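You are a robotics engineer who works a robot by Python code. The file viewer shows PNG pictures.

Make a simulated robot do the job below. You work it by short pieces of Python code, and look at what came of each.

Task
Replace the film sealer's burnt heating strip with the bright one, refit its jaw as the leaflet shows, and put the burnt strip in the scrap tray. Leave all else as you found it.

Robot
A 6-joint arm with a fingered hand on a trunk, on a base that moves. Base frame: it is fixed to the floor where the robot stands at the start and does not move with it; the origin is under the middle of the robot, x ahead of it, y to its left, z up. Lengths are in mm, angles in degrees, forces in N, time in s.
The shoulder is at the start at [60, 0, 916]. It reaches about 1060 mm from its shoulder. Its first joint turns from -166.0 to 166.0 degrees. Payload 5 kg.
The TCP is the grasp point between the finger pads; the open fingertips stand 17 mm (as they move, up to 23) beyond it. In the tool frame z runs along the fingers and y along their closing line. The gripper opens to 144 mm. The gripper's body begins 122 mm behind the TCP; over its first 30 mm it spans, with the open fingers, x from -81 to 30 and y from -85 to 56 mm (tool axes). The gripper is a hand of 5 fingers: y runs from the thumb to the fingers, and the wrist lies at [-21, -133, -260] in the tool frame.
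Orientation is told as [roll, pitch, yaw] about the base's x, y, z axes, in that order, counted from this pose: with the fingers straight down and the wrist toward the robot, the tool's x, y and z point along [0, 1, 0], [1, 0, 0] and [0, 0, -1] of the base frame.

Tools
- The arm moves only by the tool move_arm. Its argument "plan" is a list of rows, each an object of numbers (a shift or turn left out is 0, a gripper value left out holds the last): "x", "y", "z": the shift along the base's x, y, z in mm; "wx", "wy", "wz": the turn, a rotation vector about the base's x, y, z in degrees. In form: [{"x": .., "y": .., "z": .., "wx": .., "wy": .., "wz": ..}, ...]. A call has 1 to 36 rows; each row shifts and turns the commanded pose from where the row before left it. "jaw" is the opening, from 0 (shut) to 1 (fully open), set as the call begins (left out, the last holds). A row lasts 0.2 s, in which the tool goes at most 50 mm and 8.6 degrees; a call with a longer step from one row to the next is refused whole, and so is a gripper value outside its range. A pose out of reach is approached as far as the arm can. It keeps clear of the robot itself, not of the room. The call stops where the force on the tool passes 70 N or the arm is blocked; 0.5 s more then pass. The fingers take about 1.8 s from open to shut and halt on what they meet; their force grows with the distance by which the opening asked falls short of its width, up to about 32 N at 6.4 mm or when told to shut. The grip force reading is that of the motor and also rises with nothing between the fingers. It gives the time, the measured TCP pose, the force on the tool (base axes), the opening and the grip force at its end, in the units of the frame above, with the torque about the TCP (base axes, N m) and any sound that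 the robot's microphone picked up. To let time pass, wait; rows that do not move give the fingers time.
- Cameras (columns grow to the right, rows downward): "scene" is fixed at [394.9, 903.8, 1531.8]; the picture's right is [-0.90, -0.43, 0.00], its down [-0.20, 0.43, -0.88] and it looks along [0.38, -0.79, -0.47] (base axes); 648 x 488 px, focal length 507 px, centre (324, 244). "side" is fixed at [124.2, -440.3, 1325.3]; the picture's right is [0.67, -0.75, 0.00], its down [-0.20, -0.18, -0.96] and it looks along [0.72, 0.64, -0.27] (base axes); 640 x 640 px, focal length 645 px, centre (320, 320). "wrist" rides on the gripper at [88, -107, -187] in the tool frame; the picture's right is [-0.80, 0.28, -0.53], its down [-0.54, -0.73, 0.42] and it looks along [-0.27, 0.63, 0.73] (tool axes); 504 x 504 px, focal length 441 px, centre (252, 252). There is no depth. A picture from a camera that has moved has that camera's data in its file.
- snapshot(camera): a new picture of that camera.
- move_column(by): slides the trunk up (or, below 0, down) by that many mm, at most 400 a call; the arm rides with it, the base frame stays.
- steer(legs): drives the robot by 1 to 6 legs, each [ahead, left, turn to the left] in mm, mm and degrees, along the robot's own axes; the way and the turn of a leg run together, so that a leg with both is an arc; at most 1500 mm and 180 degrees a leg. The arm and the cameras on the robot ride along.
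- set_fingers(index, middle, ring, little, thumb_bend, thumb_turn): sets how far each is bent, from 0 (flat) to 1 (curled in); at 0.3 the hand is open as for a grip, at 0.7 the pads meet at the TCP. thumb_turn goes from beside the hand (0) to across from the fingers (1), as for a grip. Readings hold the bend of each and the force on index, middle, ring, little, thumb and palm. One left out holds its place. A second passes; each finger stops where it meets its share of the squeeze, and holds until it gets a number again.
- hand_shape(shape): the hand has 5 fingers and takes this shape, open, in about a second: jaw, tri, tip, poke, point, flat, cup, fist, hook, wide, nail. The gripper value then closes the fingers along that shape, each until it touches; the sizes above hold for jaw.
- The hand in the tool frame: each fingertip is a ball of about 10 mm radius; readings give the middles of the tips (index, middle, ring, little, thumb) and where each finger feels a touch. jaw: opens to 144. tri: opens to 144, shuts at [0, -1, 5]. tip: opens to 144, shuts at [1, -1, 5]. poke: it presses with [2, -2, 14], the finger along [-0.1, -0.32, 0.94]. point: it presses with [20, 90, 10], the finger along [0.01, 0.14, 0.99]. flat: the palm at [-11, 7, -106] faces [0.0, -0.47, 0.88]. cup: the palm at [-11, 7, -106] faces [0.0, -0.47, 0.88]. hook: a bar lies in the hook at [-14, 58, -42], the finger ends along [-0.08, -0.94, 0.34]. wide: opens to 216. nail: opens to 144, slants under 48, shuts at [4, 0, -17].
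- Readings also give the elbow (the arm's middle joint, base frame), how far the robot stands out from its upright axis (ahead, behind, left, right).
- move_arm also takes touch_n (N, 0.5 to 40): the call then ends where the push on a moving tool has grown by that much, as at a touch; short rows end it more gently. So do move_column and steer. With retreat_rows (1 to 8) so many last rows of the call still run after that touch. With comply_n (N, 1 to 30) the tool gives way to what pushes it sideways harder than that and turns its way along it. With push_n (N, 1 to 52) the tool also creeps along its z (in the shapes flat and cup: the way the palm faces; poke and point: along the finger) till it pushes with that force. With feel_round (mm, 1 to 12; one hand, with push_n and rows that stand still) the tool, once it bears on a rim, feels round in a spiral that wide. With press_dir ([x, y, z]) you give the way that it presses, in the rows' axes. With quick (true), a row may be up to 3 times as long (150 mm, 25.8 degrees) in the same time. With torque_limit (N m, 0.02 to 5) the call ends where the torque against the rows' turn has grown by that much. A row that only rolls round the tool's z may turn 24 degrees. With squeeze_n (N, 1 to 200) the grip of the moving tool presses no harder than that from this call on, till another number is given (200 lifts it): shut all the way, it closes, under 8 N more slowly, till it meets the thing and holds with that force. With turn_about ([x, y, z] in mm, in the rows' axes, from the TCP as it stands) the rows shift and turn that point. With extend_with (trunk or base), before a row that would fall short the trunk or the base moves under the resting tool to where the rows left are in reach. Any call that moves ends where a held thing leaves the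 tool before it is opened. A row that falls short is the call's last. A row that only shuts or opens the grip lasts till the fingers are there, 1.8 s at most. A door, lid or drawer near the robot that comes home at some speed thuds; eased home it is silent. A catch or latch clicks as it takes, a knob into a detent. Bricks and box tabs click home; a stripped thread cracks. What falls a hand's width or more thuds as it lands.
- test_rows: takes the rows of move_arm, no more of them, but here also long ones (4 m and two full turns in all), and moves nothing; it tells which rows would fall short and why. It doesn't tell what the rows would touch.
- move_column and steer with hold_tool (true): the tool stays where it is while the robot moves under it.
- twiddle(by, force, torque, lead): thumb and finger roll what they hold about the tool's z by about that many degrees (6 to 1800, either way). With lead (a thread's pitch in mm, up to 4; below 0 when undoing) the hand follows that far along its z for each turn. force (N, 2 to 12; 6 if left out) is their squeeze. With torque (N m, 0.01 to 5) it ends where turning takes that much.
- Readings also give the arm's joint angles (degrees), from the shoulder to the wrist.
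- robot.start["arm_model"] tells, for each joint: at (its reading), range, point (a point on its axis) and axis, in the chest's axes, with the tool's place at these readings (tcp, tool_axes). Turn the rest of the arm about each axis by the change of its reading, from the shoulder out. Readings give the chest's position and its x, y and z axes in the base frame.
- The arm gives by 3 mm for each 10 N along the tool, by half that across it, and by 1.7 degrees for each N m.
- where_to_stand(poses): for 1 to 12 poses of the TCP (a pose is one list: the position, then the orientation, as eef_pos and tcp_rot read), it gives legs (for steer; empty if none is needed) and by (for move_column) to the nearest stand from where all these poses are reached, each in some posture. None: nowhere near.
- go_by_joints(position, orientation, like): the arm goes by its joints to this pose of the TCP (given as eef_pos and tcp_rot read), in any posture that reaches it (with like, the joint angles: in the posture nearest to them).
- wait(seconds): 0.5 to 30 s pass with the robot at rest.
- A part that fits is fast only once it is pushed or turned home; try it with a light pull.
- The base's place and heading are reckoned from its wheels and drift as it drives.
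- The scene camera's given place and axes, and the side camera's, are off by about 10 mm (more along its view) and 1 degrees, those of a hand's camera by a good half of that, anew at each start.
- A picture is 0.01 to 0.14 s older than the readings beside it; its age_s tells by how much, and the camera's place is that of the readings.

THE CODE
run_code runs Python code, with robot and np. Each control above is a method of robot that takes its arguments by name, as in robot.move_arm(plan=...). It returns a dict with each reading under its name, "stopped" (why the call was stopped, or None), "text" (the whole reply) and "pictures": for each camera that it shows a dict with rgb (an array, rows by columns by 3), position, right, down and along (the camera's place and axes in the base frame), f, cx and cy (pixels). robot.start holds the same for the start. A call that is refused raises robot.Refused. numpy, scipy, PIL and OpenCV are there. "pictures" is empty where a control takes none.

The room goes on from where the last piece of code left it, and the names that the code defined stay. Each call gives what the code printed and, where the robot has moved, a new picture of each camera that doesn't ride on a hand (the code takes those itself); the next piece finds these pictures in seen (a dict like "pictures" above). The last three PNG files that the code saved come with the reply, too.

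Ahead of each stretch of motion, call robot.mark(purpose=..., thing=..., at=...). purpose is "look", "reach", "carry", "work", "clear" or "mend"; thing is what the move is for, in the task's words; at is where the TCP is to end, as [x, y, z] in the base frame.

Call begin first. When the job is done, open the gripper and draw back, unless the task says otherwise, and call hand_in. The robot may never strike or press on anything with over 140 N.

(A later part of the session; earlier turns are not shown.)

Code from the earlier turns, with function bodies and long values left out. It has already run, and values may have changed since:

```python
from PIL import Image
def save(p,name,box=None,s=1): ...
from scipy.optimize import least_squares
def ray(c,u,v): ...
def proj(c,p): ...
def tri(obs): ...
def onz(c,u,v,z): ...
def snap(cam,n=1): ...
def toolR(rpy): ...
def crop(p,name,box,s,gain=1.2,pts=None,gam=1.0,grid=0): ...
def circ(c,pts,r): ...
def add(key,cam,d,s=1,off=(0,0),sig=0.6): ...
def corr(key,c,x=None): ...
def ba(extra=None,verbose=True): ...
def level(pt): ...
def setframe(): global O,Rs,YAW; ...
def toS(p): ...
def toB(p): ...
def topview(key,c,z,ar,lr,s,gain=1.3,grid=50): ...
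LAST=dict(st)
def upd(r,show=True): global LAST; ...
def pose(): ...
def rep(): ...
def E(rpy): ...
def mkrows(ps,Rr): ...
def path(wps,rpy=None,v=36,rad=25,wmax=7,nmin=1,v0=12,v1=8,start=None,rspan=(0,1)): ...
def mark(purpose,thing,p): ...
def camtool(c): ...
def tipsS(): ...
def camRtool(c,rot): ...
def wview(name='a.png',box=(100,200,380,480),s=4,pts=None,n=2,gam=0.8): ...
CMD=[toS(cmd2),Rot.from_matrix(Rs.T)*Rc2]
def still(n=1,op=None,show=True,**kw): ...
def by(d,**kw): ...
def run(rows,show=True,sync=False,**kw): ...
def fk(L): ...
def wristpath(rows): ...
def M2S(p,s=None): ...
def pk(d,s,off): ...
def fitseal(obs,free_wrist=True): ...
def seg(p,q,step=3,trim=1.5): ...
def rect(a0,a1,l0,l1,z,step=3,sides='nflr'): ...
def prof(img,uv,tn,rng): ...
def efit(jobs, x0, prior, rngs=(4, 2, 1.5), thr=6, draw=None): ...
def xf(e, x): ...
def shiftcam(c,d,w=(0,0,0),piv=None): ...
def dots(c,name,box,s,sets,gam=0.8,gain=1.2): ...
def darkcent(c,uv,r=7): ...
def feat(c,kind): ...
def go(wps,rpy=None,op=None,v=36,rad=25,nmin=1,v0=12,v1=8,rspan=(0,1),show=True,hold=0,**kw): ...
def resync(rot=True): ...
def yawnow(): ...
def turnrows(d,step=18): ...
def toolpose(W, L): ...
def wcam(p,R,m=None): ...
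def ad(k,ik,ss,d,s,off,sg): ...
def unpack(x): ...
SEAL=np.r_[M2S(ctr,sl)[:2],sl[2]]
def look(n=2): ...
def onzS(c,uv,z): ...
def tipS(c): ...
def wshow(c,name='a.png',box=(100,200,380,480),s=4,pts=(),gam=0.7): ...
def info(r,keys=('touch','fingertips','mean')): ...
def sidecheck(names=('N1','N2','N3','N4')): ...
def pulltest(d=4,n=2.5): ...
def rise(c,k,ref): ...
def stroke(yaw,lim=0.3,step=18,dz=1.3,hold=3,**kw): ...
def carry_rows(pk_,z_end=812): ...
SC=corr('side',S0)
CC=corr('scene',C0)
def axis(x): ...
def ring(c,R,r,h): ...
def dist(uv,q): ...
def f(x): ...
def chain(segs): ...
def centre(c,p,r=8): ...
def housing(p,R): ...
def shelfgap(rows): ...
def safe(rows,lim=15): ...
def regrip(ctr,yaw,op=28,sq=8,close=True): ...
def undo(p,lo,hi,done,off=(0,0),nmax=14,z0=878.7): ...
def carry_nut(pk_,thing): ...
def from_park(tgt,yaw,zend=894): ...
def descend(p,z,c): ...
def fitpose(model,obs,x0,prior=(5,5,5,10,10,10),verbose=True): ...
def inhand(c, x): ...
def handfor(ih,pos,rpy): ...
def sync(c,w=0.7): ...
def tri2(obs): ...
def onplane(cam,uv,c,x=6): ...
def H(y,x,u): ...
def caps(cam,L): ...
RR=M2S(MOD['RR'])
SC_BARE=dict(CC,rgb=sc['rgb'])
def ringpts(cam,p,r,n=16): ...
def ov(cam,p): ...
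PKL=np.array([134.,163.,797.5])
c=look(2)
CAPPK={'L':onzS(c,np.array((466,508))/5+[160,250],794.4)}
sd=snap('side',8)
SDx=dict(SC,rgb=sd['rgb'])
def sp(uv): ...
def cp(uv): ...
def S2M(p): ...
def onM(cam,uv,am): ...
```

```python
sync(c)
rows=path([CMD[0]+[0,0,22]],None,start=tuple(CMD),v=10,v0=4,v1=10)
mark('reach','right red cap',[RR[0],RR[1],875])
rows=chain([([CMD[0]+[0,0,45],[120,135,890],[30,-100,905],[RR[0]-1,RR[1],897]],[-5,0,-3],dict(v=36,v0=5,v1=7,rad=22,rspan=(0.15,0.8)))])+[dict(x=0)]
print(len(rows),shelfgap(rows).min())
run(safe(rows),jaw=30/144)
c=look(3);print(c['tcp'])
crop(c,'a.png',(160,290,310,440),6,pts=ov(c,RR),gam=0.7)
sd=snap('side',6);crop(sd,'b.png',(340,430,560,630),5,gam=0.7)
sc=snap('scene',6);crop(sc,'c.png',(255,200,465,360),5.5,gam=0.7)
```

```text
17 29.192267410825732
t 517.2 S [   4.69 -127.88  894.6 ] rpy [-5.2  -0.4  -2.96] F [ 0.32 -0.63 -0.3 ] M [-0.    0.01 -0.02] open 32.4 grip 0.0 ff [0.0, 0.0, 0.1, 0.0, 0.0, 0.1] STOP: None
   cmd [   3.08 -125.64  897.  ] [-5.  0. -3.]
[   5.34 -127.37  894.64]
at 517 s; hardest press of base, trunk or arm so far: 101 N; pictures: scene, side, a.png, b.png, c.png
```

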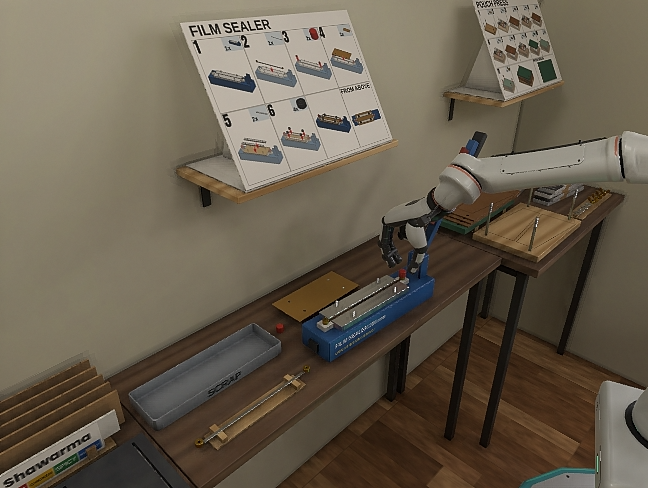

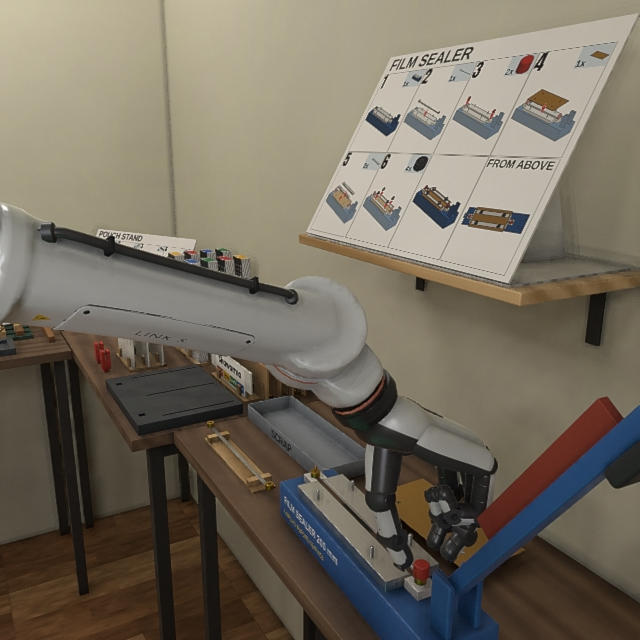

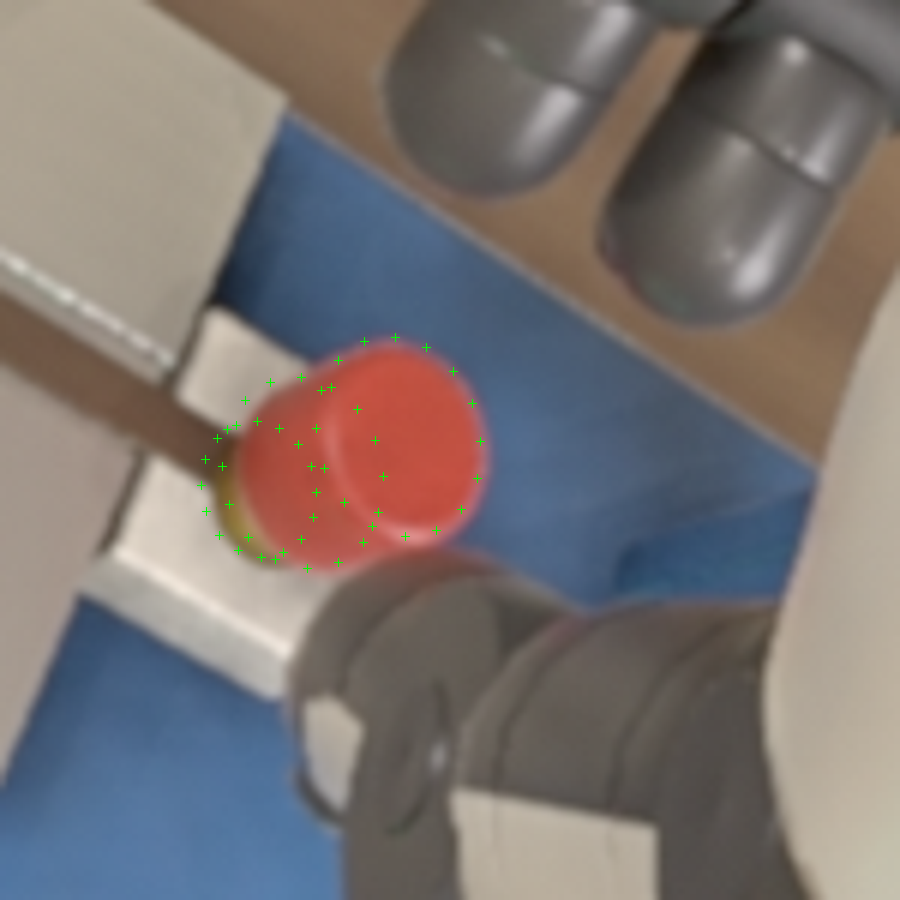

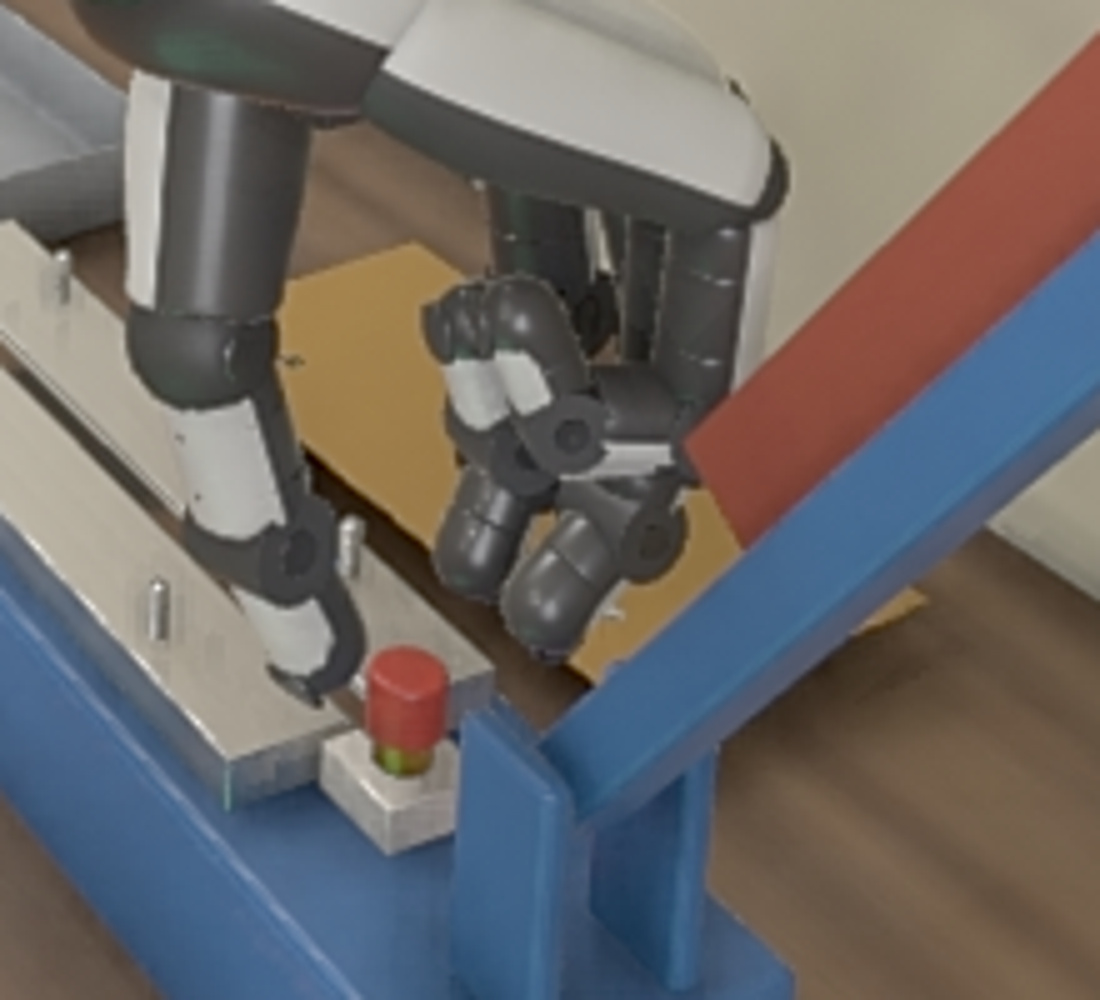

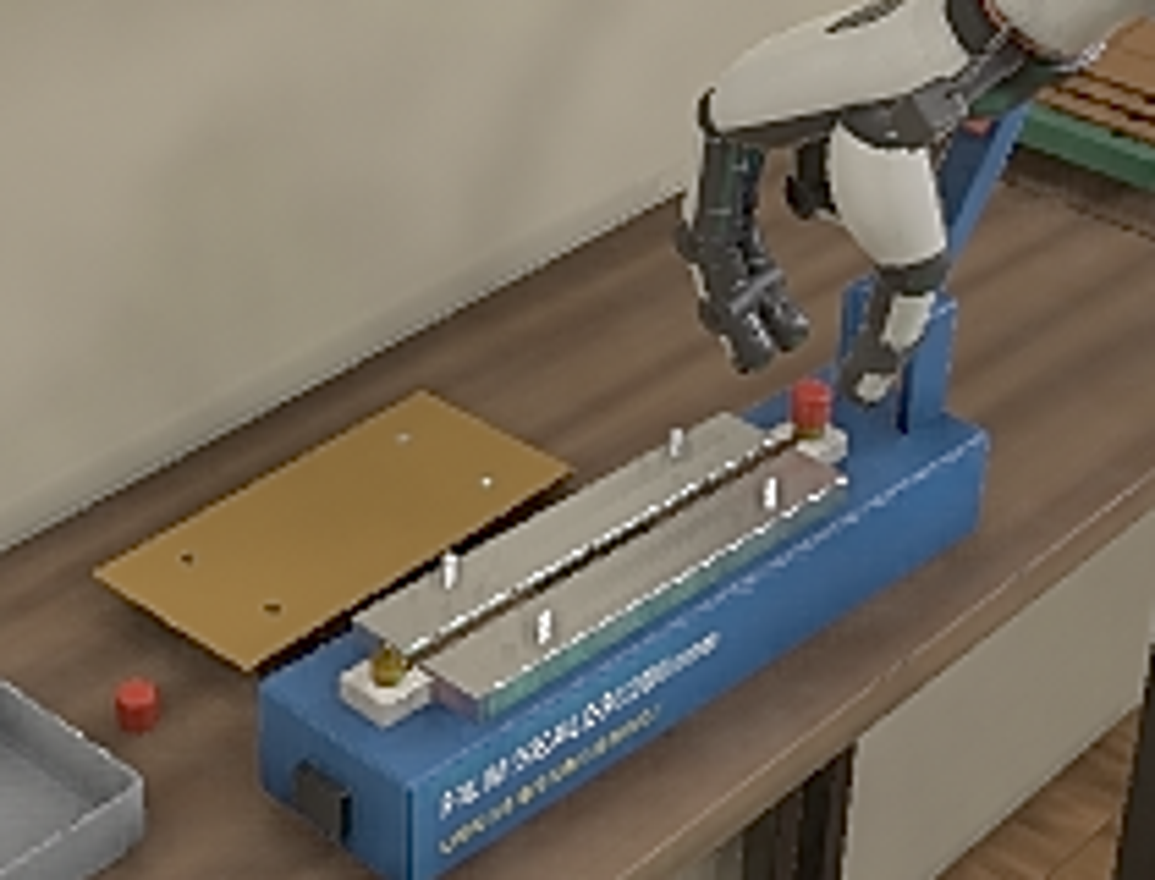

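```python
def here():
    c=look(1);return 0.5*(c['tcp']+pose()[0])
def settle(p,tol=0.9,op=None,**kw):
    e=np.array(p,float)-here()
    if np.abs(e).max()>tol:
        rows=mkrows([np.zeros(3),e],[CMD[1],CMD[1]])
        if op is not None: kw['jaw']=op/144
        run(rows,**kw)
    h=here();CMD[0]=h.copy();print('at',h,'err',np.array(p)-h);return h
sync(c,0.6)
tg=np.array([2.6,-125.9,875.2])
go([tg],[-5,0,-3],op=26,v=8,v0=6,v1=3,touch_n=5)
if not LAST['stopped']:
    h=settle(tg,op=20)
    still(1,op=0,squeeze_n=14);print(LAST['touch'])
c=look(2);wshow(c,'a.png',(160,250,340,430),5);print(c['tcp'])
sd=snap('side',6);crop(sd,'b.png',(340,450,560,630),5,gam=0.7)
```

```text
t 518.6 S [   0.28 -125.79  875.7 ] rpy [-5.    0.1  -2.96] F [ 0.03 -0.09  0.5 ] M [0.   0.   0.03] open 26.7 grip 0.0 ff [0.0, 0.0, 0.0, 0.0, 0.0, 0.1] STOP: None
   cmd [   2.6 -125.9  875.2] [-5.  0. -3.]
t 519.3 S [   5.5  -125.92  875.  ] rpy [-5.    0.2  -2.96] F [ 0.57  0.51 -0.5 ] M [0.03 0.02 0.03] open 21.6 grip 0.0 ff [0.0, 0.0, 0.0, 0.1, 0.0, 0.0] STOP: None
   cmd [   4.64 -125.98  874.59] [-5.  0. -3.]
at [   5.17 -125.52  874.85] err [-2.57 -0.38  0.35]
t 521.0 S [   5.94 -125.98  874.9 ] rpy [-5.    0.1  -2.96] F [ 1.54  0.74 -0.2 ] M [ 0.03  0.01 -0.03] open 9.4 grip 9.8 ff [4.2, 5.8, 0.0, 0.0, 7.3, 0.1] STOP: None
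   cmd [   5.17 -125.52  874.85] [-5.  0. -3.]
[[6.4, 5.3, 4.6], [-8.0, 6.3, 6.7], None, None, [-1.1, -9.3, 4.1]]
[   5.28 -125.21  874.62]
at 521 s; hardest press of base, trunk or arm so far: 101 N; pictures: scene, side, a.png, b.png
```

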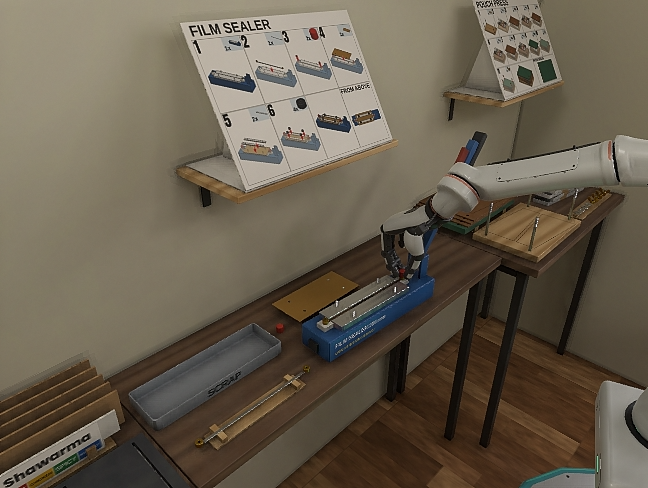

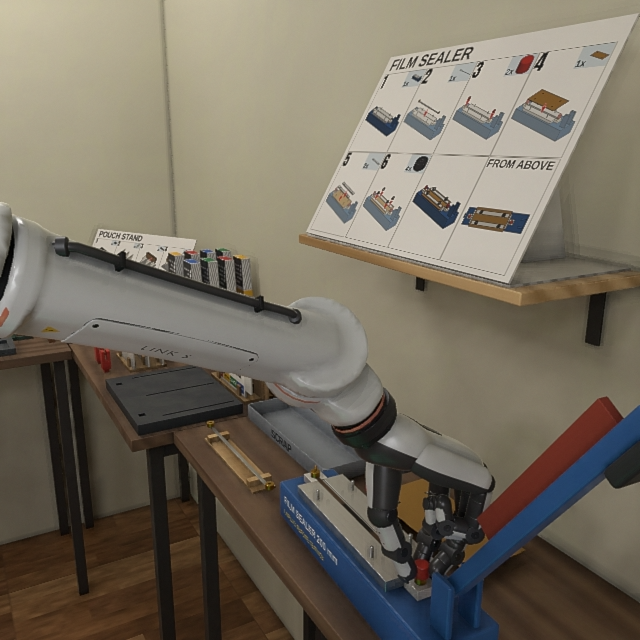

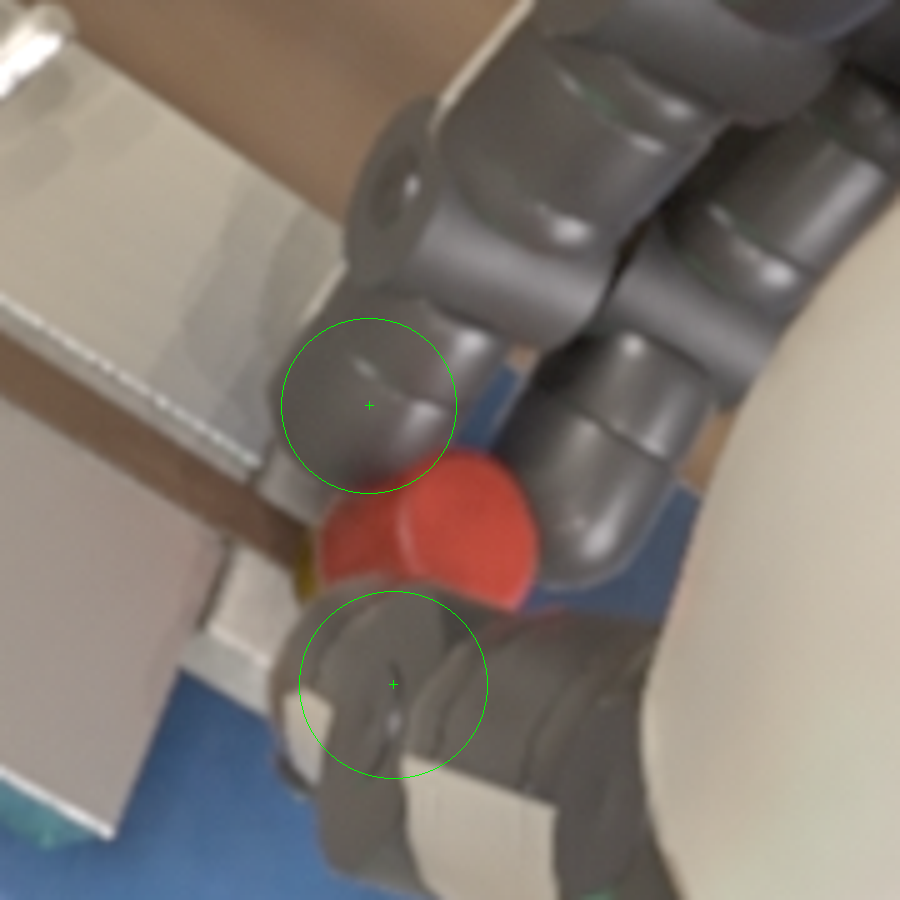

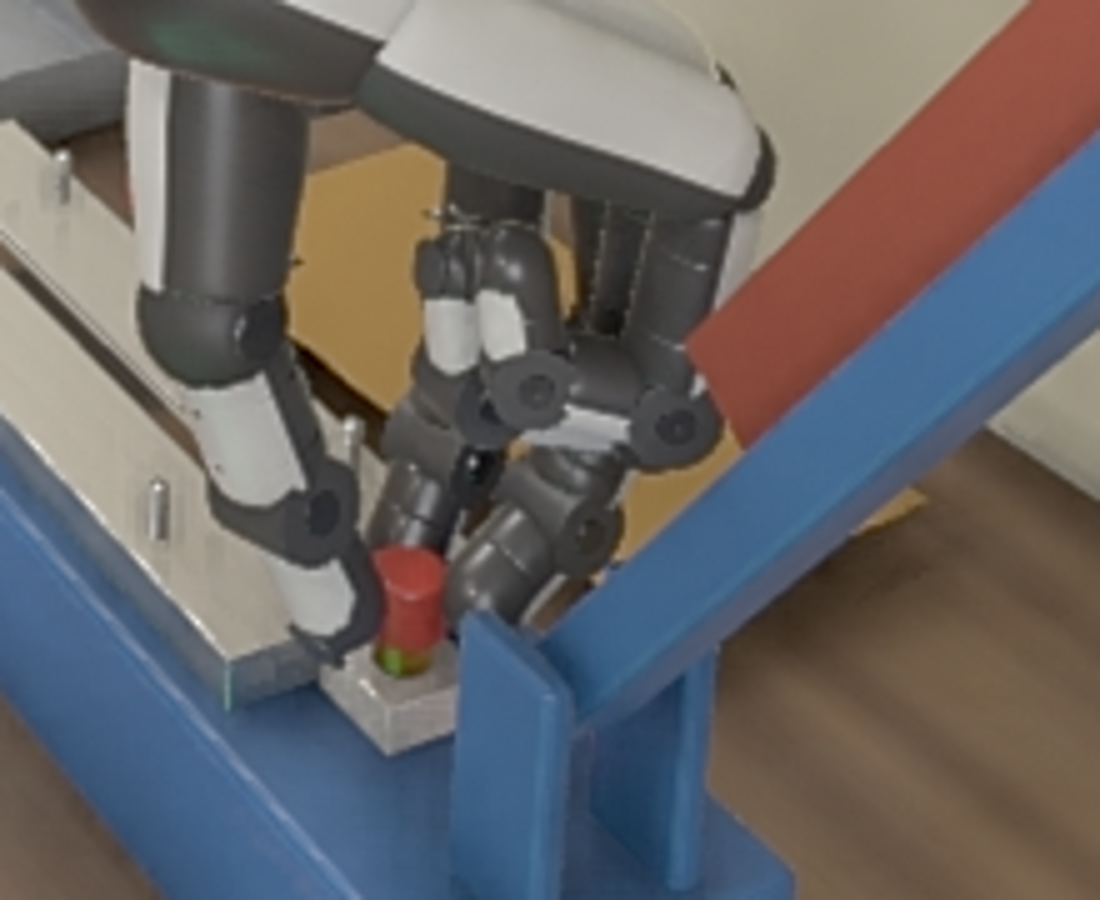

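```python
mark('work','right red cap',[4.5,-125.7,886])
rows=path([CMD[0]+[-0.6,0,9]],None,start=tuple(CMD),v=2,v0=1.5,v1=2)
r=run(rows,touch_n=10)
assert not r['stopped']
c=look(1);wshow(c,'a.png',(160,250,340,430),4)
PKR=np.array([134.,-137.,798.5])
mark('carry','right red cap',PKR)
rows=chain([([[CMD[0][0],CMD[0][1],897],[60,-124,895],[122,-132,880],[PKR[0],PKR[1],840],PKR+[0,0,7]],[-5,0,-3],dict(v=30,v0=6,v1=6,rad=14))])
print(len(rows),shelfgap(rows).min())
run(safe(rows),squeeze_n=10)
rows=path([PKR+[0,0,-6]],None,start=tuple(CMD),v=1.5,v0=2,v1=1.5)
run(rows,touch_n=2.0)
print(LAST['touch'])
c=look(2);wshow(c,'b.png',(160,250,340,430),4);print(c['tcp'])
sc=snap('scene',6);uv=proj(CC,toB(PKR));crop(sc,'c.png',(uv[0]-35,uv[1]-45,uv[0]+45,uv[1]+20),12,gam=0.7)
```

```text
t 522.3 S [   2.43 -125.59  883.8 ] rpy [-4.9   0.1  -2.96] F [ 0.19 -0.25  0.  ] M [ 0.02  0.01 -0.02] open 9.5 grip 14.0 ff [6.8, 8.6, 0.1, 0.1, 11.7, 0.0] STOP: None
   cmd [   4.57 -125.52  883.85] [-5.  0. -3.]
   !! heard: pop
11 40.00720152723655
t 525.0 S [ 133.95 -138.52  804.8 ] rpy [-5.    0.2  -2.96] F [-0.12 -0.25 -0.8 ] M [-0.01 -0.01  0.  ] open 6.9 grip 10.5 ff [4.4, 6.6, 0.1, 0.1, 8.3, 0.0] STOP: None
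   cmd [ 134.  -137.   805.5] [-5.  0. -3.]
t 527.1 S [ 134.3  -138.61  797.7 ] rpy [-4.9   0.1  -2.96] F [ 0.6  -0.22  0.3 ] M [ 0.04 -0.04 -0.03] open 7.0 grip 9.8 ff [5.4, 6.8, 0.0, 0.0, 8.5, 0.0] STOP: stopped in row 8: the force on the tool changed by as much as was asked; the commanded pose now lies on the row's line, as far along as the tool got
   cmd [ 134.  -137.   797.7] [-5.  0. -3.]
[[7.8, 5.0, 5.3], [-8.3, 5.3, 5.9], None, None, [-0.8, -10.2, 3.7]]
[ 133.82 -137.67  797.96]
at 527 s; hardest press of base, trunk or arm so far: 101 N; pictures: scene, side, a.png, b.png, c.png
```

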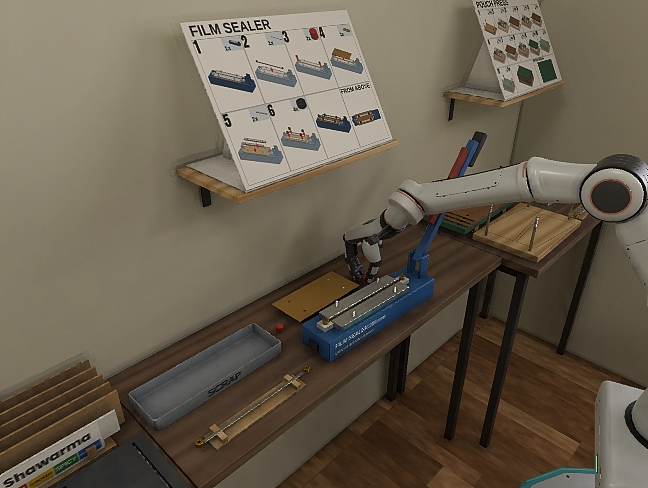

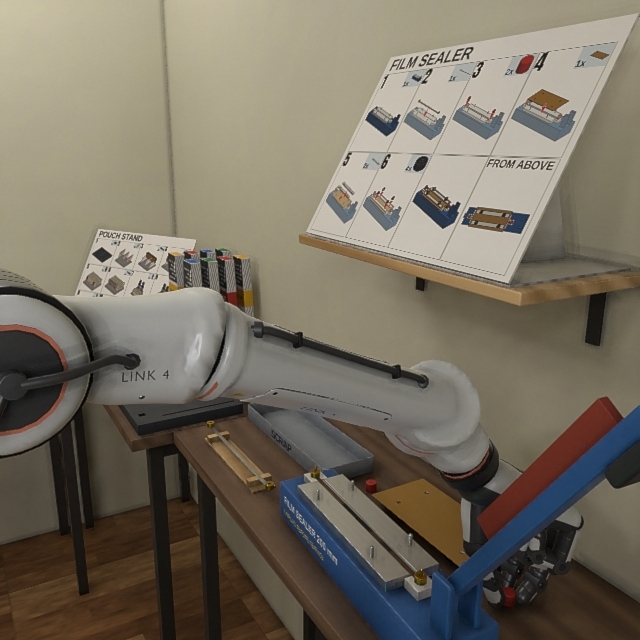

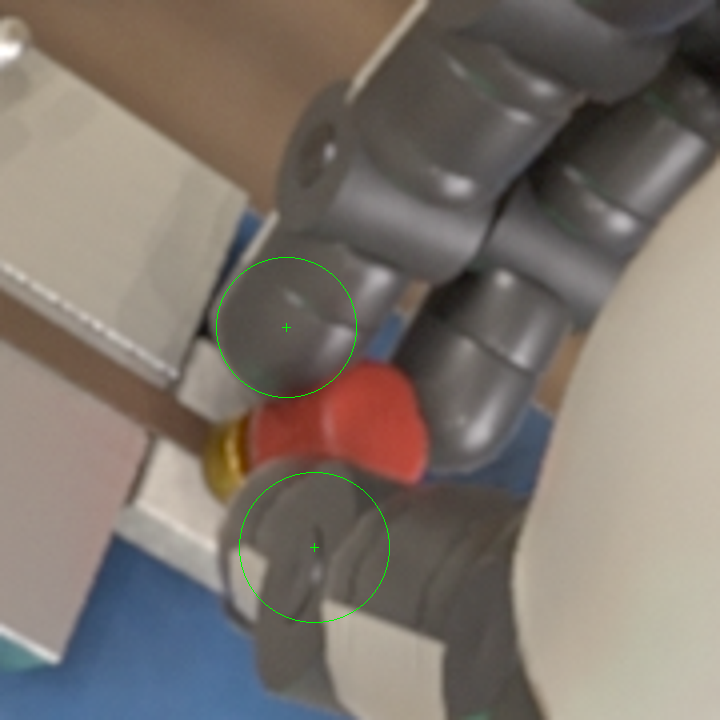

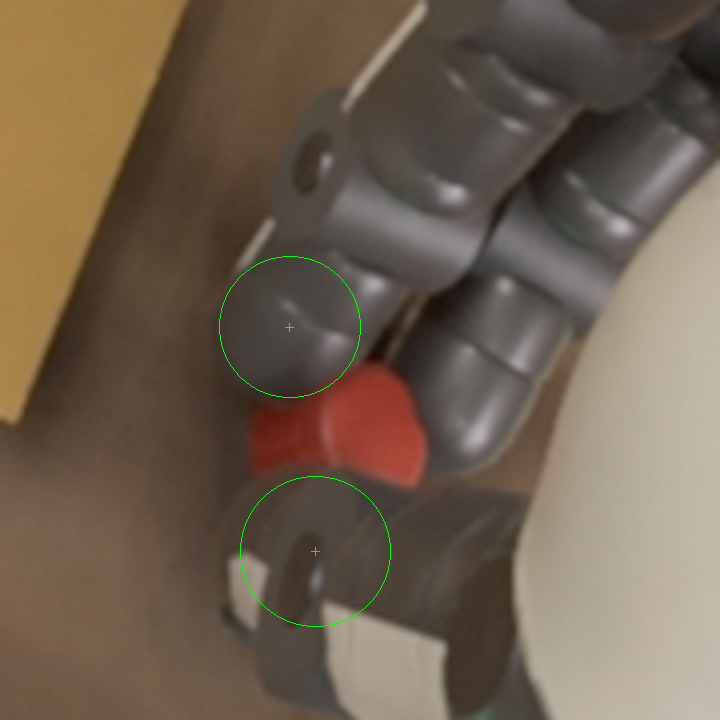

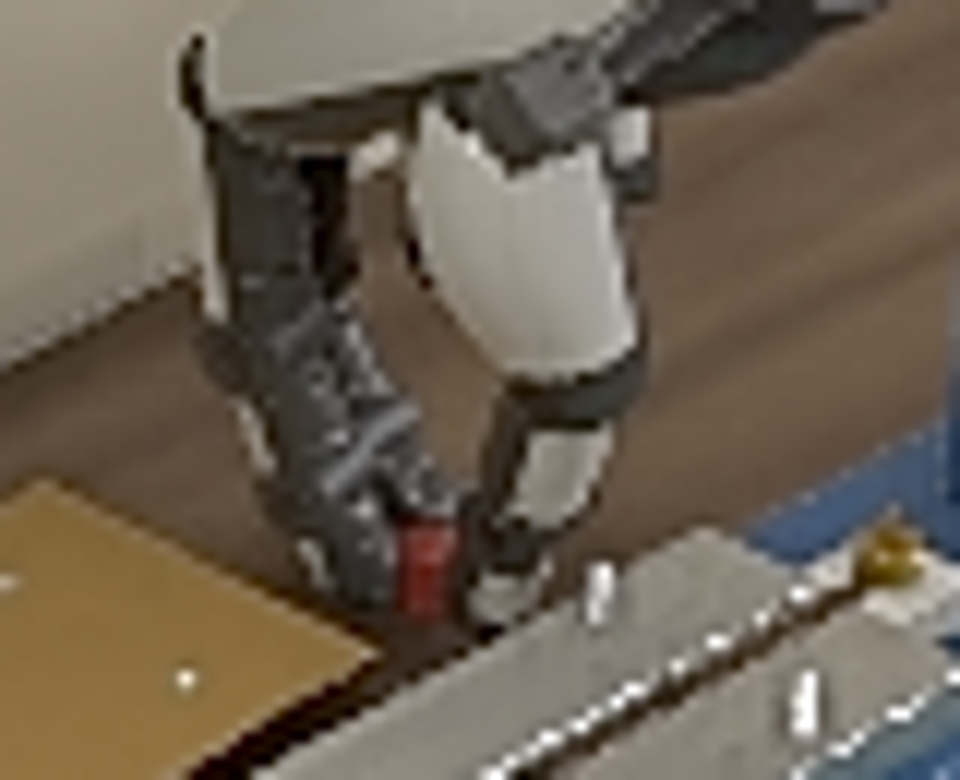

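```python
import shutil
shutil.copy('a.png','pop_r.png')
mark('clear','right red cap',PKR+[0,0,30])
still(2,op=15)
c=look(2);wshow(c,'a.png',(160,250,340,430),4);print(c['tcp'])
sd=snap('side',24);SD2=dict(SC,rgb=sd['rgb'])
crop(SD2,'b.png',(375,545,445,605),17,gam=0.7)
sc=snap('scene',16);SC2=dict(CC,rgb=sc['rgb'])
crop(SC2,'c.png',(308,300,368,345),18,gam=0.7)
```

```text
t 528.6 S [ 134.23 -138.74  798.1 ] rpy [-4.9   0.1  -2.96] F [ 0.42 -0.6   1.8 ] M [0.01 0.01 0.02] open 10.8 grip 0.1 ff [1.6, 0.5, 0.0, 0.1, 0.5, 0.1] STOP: None
   cmd [ 134.  -137.   797.7] [-5.  0. -3.]
[ 133.78 -137.78  798.42]
at 529 s; hardest press of base, trunk or arm so far: 101 N; pictures: scene, side, a.png, b.png, c.png
```

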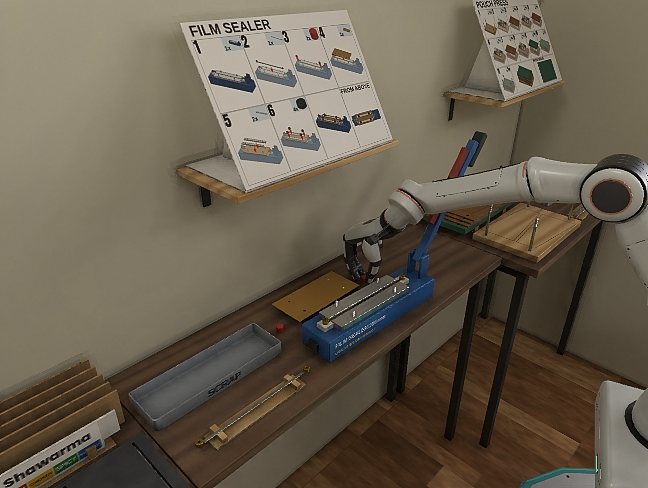

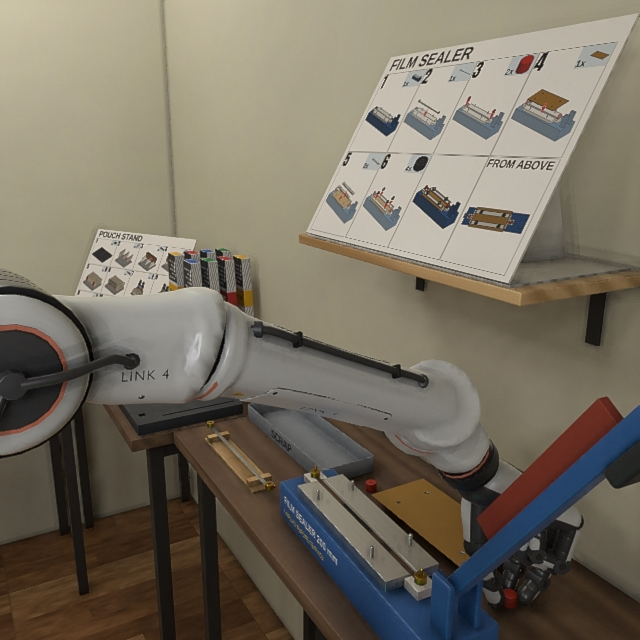

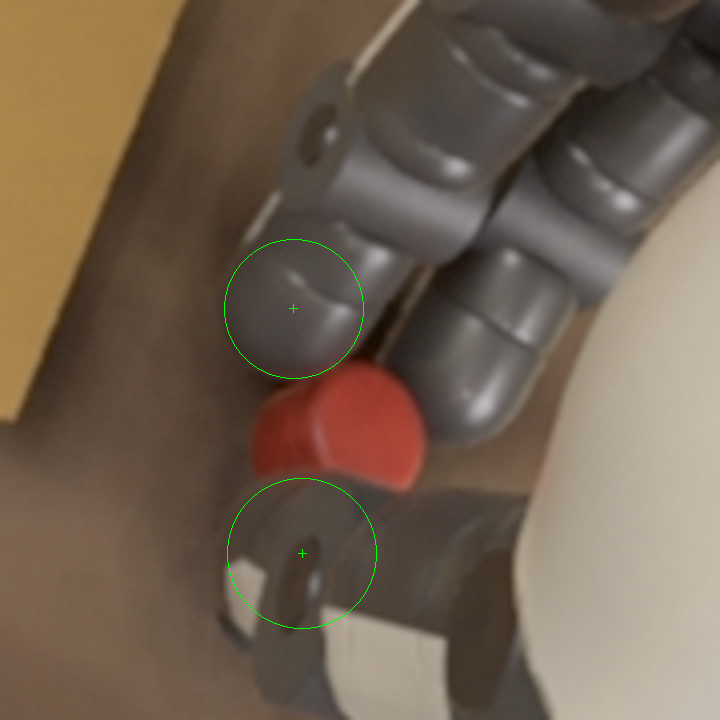

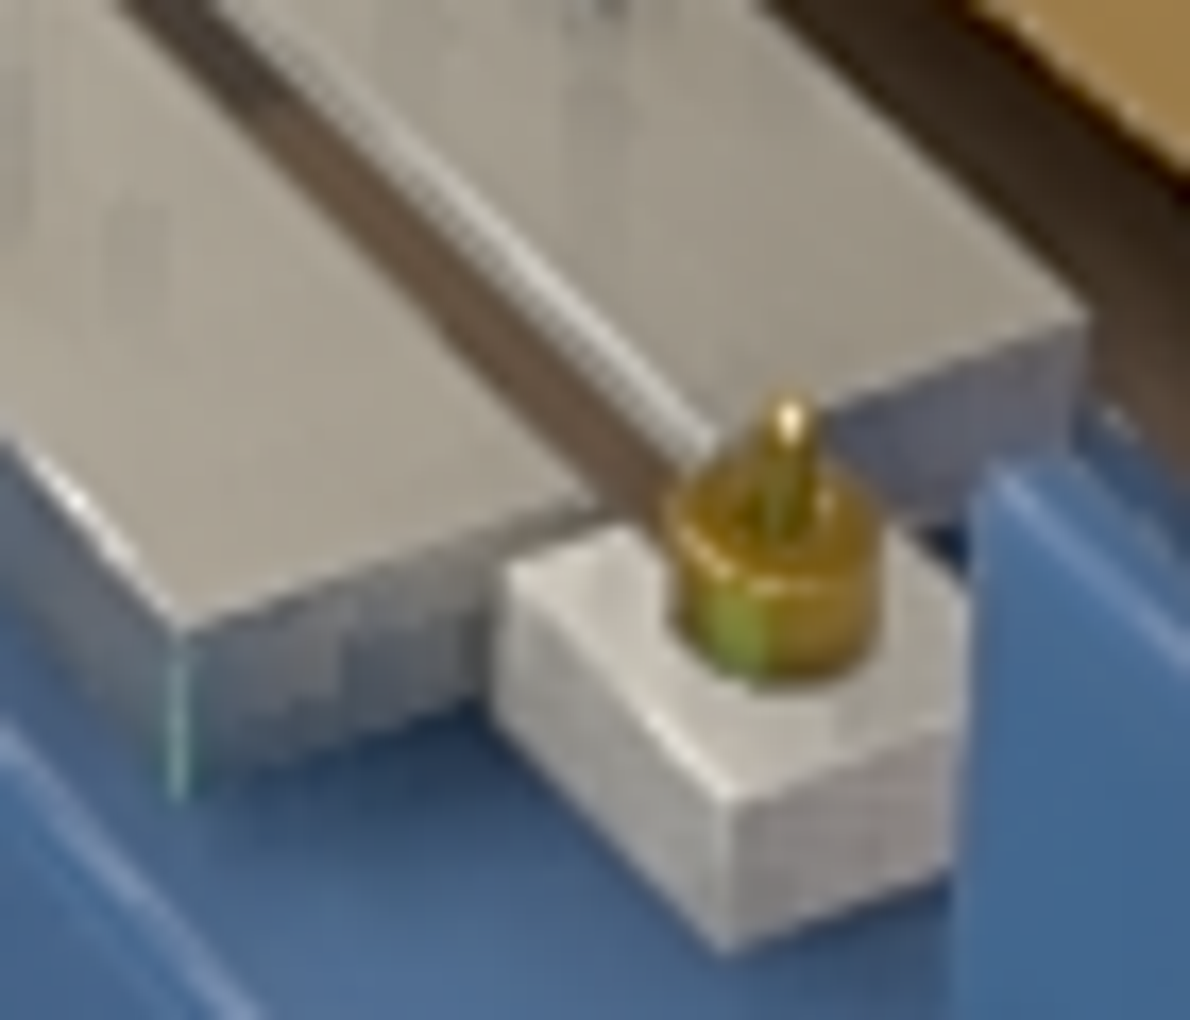

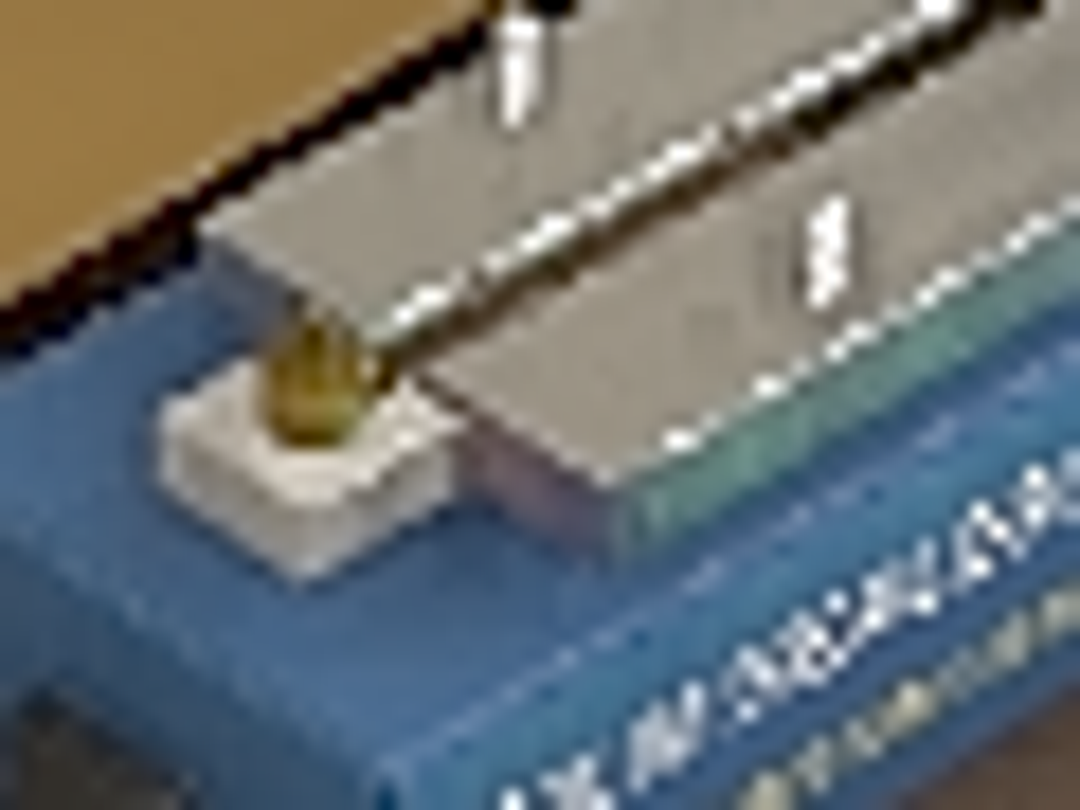

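```python
CAPPK['R']=onzS(c,np.array((369,425))/4+[160,250],794.4);print(CAPPK)
def s17(uv): return np.array(uv)/17+[375,545]
for n,uv in dict(jnr=(178,632),gn=(597,497),jfr=(1088,315)).items(): print(n,S2M(onzS(SC,s17(uv),853.6)))
for z in (851,852): print('block',z,S2M(onzS(SC,s17((510,568)),z)),S2M(onzS(SC,s17((727,800)),z)))
RRp=np.array([4.1,-125.9])
for n,uv in dict(eyetop=(777,520),posttip=(790,392),eyebot=(772,620)).items():
    f=lambda q:(proj(SC,toB([RRp[0],RRp[1],q[0]]))-s17(uv));s=least_squares(f,[860]);print(n,s.x,s.fun)
# cross profiles along the strip
from scipy.ndimage import map_coordinates
import matplotlib
def cross(cam,l0,l1,z=853.6,aa=np.arange(-12,12.01,0.1)):
    im=np.asarray(cam['rgb'],float).mean(2);out=[]
    for l in np.linspace(l0,l1,60):
        uv=np.array([proj(cam,toB(M2S([a,l,z]))) for a in aa])
        out.append(map_coordinates(im,[uv[:,1]-0.5,uv[:,0]-0.5],order=3))
    return aa,np.mean(out,0)
aa,pr=cross(SD2,-112,-70)
print([(round(a,1),int(v)) for a,v in zip(aa[::5],pr[::5])])
```

```text
{'L': array([136.44, 160.36, 794.4 ]), 'R': array([ 134.61, -140.68,  794.4 ])}
jnr [ -36.74 -115.    853.6 ]
gn [  -4.82 -116.05  853.6 ]
jfr [  35.67 -115.28  853.6 ]
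block 851 [ -11.97 -116.64  851.  ] [ -12.4  -141.62  851.  ]
block 852 [ -12.74 -117.71  852.  ] [ -13.17 -142.64  852.  ]
eyetop [859.33] [0.31 0.02]
posttip [869.02] [-0.06 -0.  ]
eyebot [851.73] [0.29 0.02]
Traceback (most recent call last):
  File "code107", line 10, in <module>
    import matplotlib
ModuleNotFoundError: No module named 'matplotlib'
at 529 s; hardest press of base, trunk or arm so far: 101 N; pictures: none, as the robot has not moved
```

```python
def cross(cam,l0,l1,z=853.6,aa=np.arange(-12,12.01,0.1)):
    im=np.asarray(cam['rgb'],float);out=[]
    for l in np.linspace(l0,l1,60):
        uv=np.array([proj(cam,toB(M2S([a,l,z]))) for a in aa])
        out.append(np.stack([map_coordinates(im[...,k],[uv[:,1]-0.5,uv[:,0]-0.5],order=3) for k in range(3)],1))
    return aa,np.mean(out,0)
aa,pr=cross(SD2,-112,-70)
print([(float(round(a,1)),int(v)) for a,v in zip(aa[::5],pr.mean(1)[::5])])
Image.open('pop_r.png').crop((0,240,300,540)).resize((1100,1100),Image.BICUBIC).save('a.png')
# new strip as seen from both fixed cameras
crop(SD2,'b.png',(195,412,285,502),12,gam=0.7)
crop(SC2,'c.png',(185,358,320,455),9,gam=0.7)
```

```text
[(-12.0, 107), (-11.5, 107), (-11.0, 107), (-10.5, 106), (-10.0, 106), (-9.5, 106), (-9.0, 106), (-8.5, 106), (-8.0, 106), (-7.5, 107), (-7.0, 108), (-6.5, 109), (-6.0, 106), (-5.5, 98), (-5.0, 84), (-4.5, 67), (-4.0, 52), (-3.5, 43), (-3.0, 40), (-2.5, 41), (-2.0, 42), (-1.5, 43), (-1.0, 43), (-0.5, 42), (-0.0, 40), (0.5, 39), (1.0, 45), (1.5, 58), (2.0, 75), (2.5, 87), (3.0, 92), (3.5, 97), (4.0, 109), (4.5, 124), (5.0, 134), (5.5, 132), (6.0, 120), (6.5, 106), (7.0, 98), (7.5, 96), (8.0, 97), (8.5, 98), (9.0, 99), (9.5, 99), (10.0, 99), (10.5, 99), (11.0, 99), (11.5, 98), (12.0, 98)]
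at 529 s; hardest press of base, trunk or arm so far: 101 N; pictures: a.png, b.png, c.png
```

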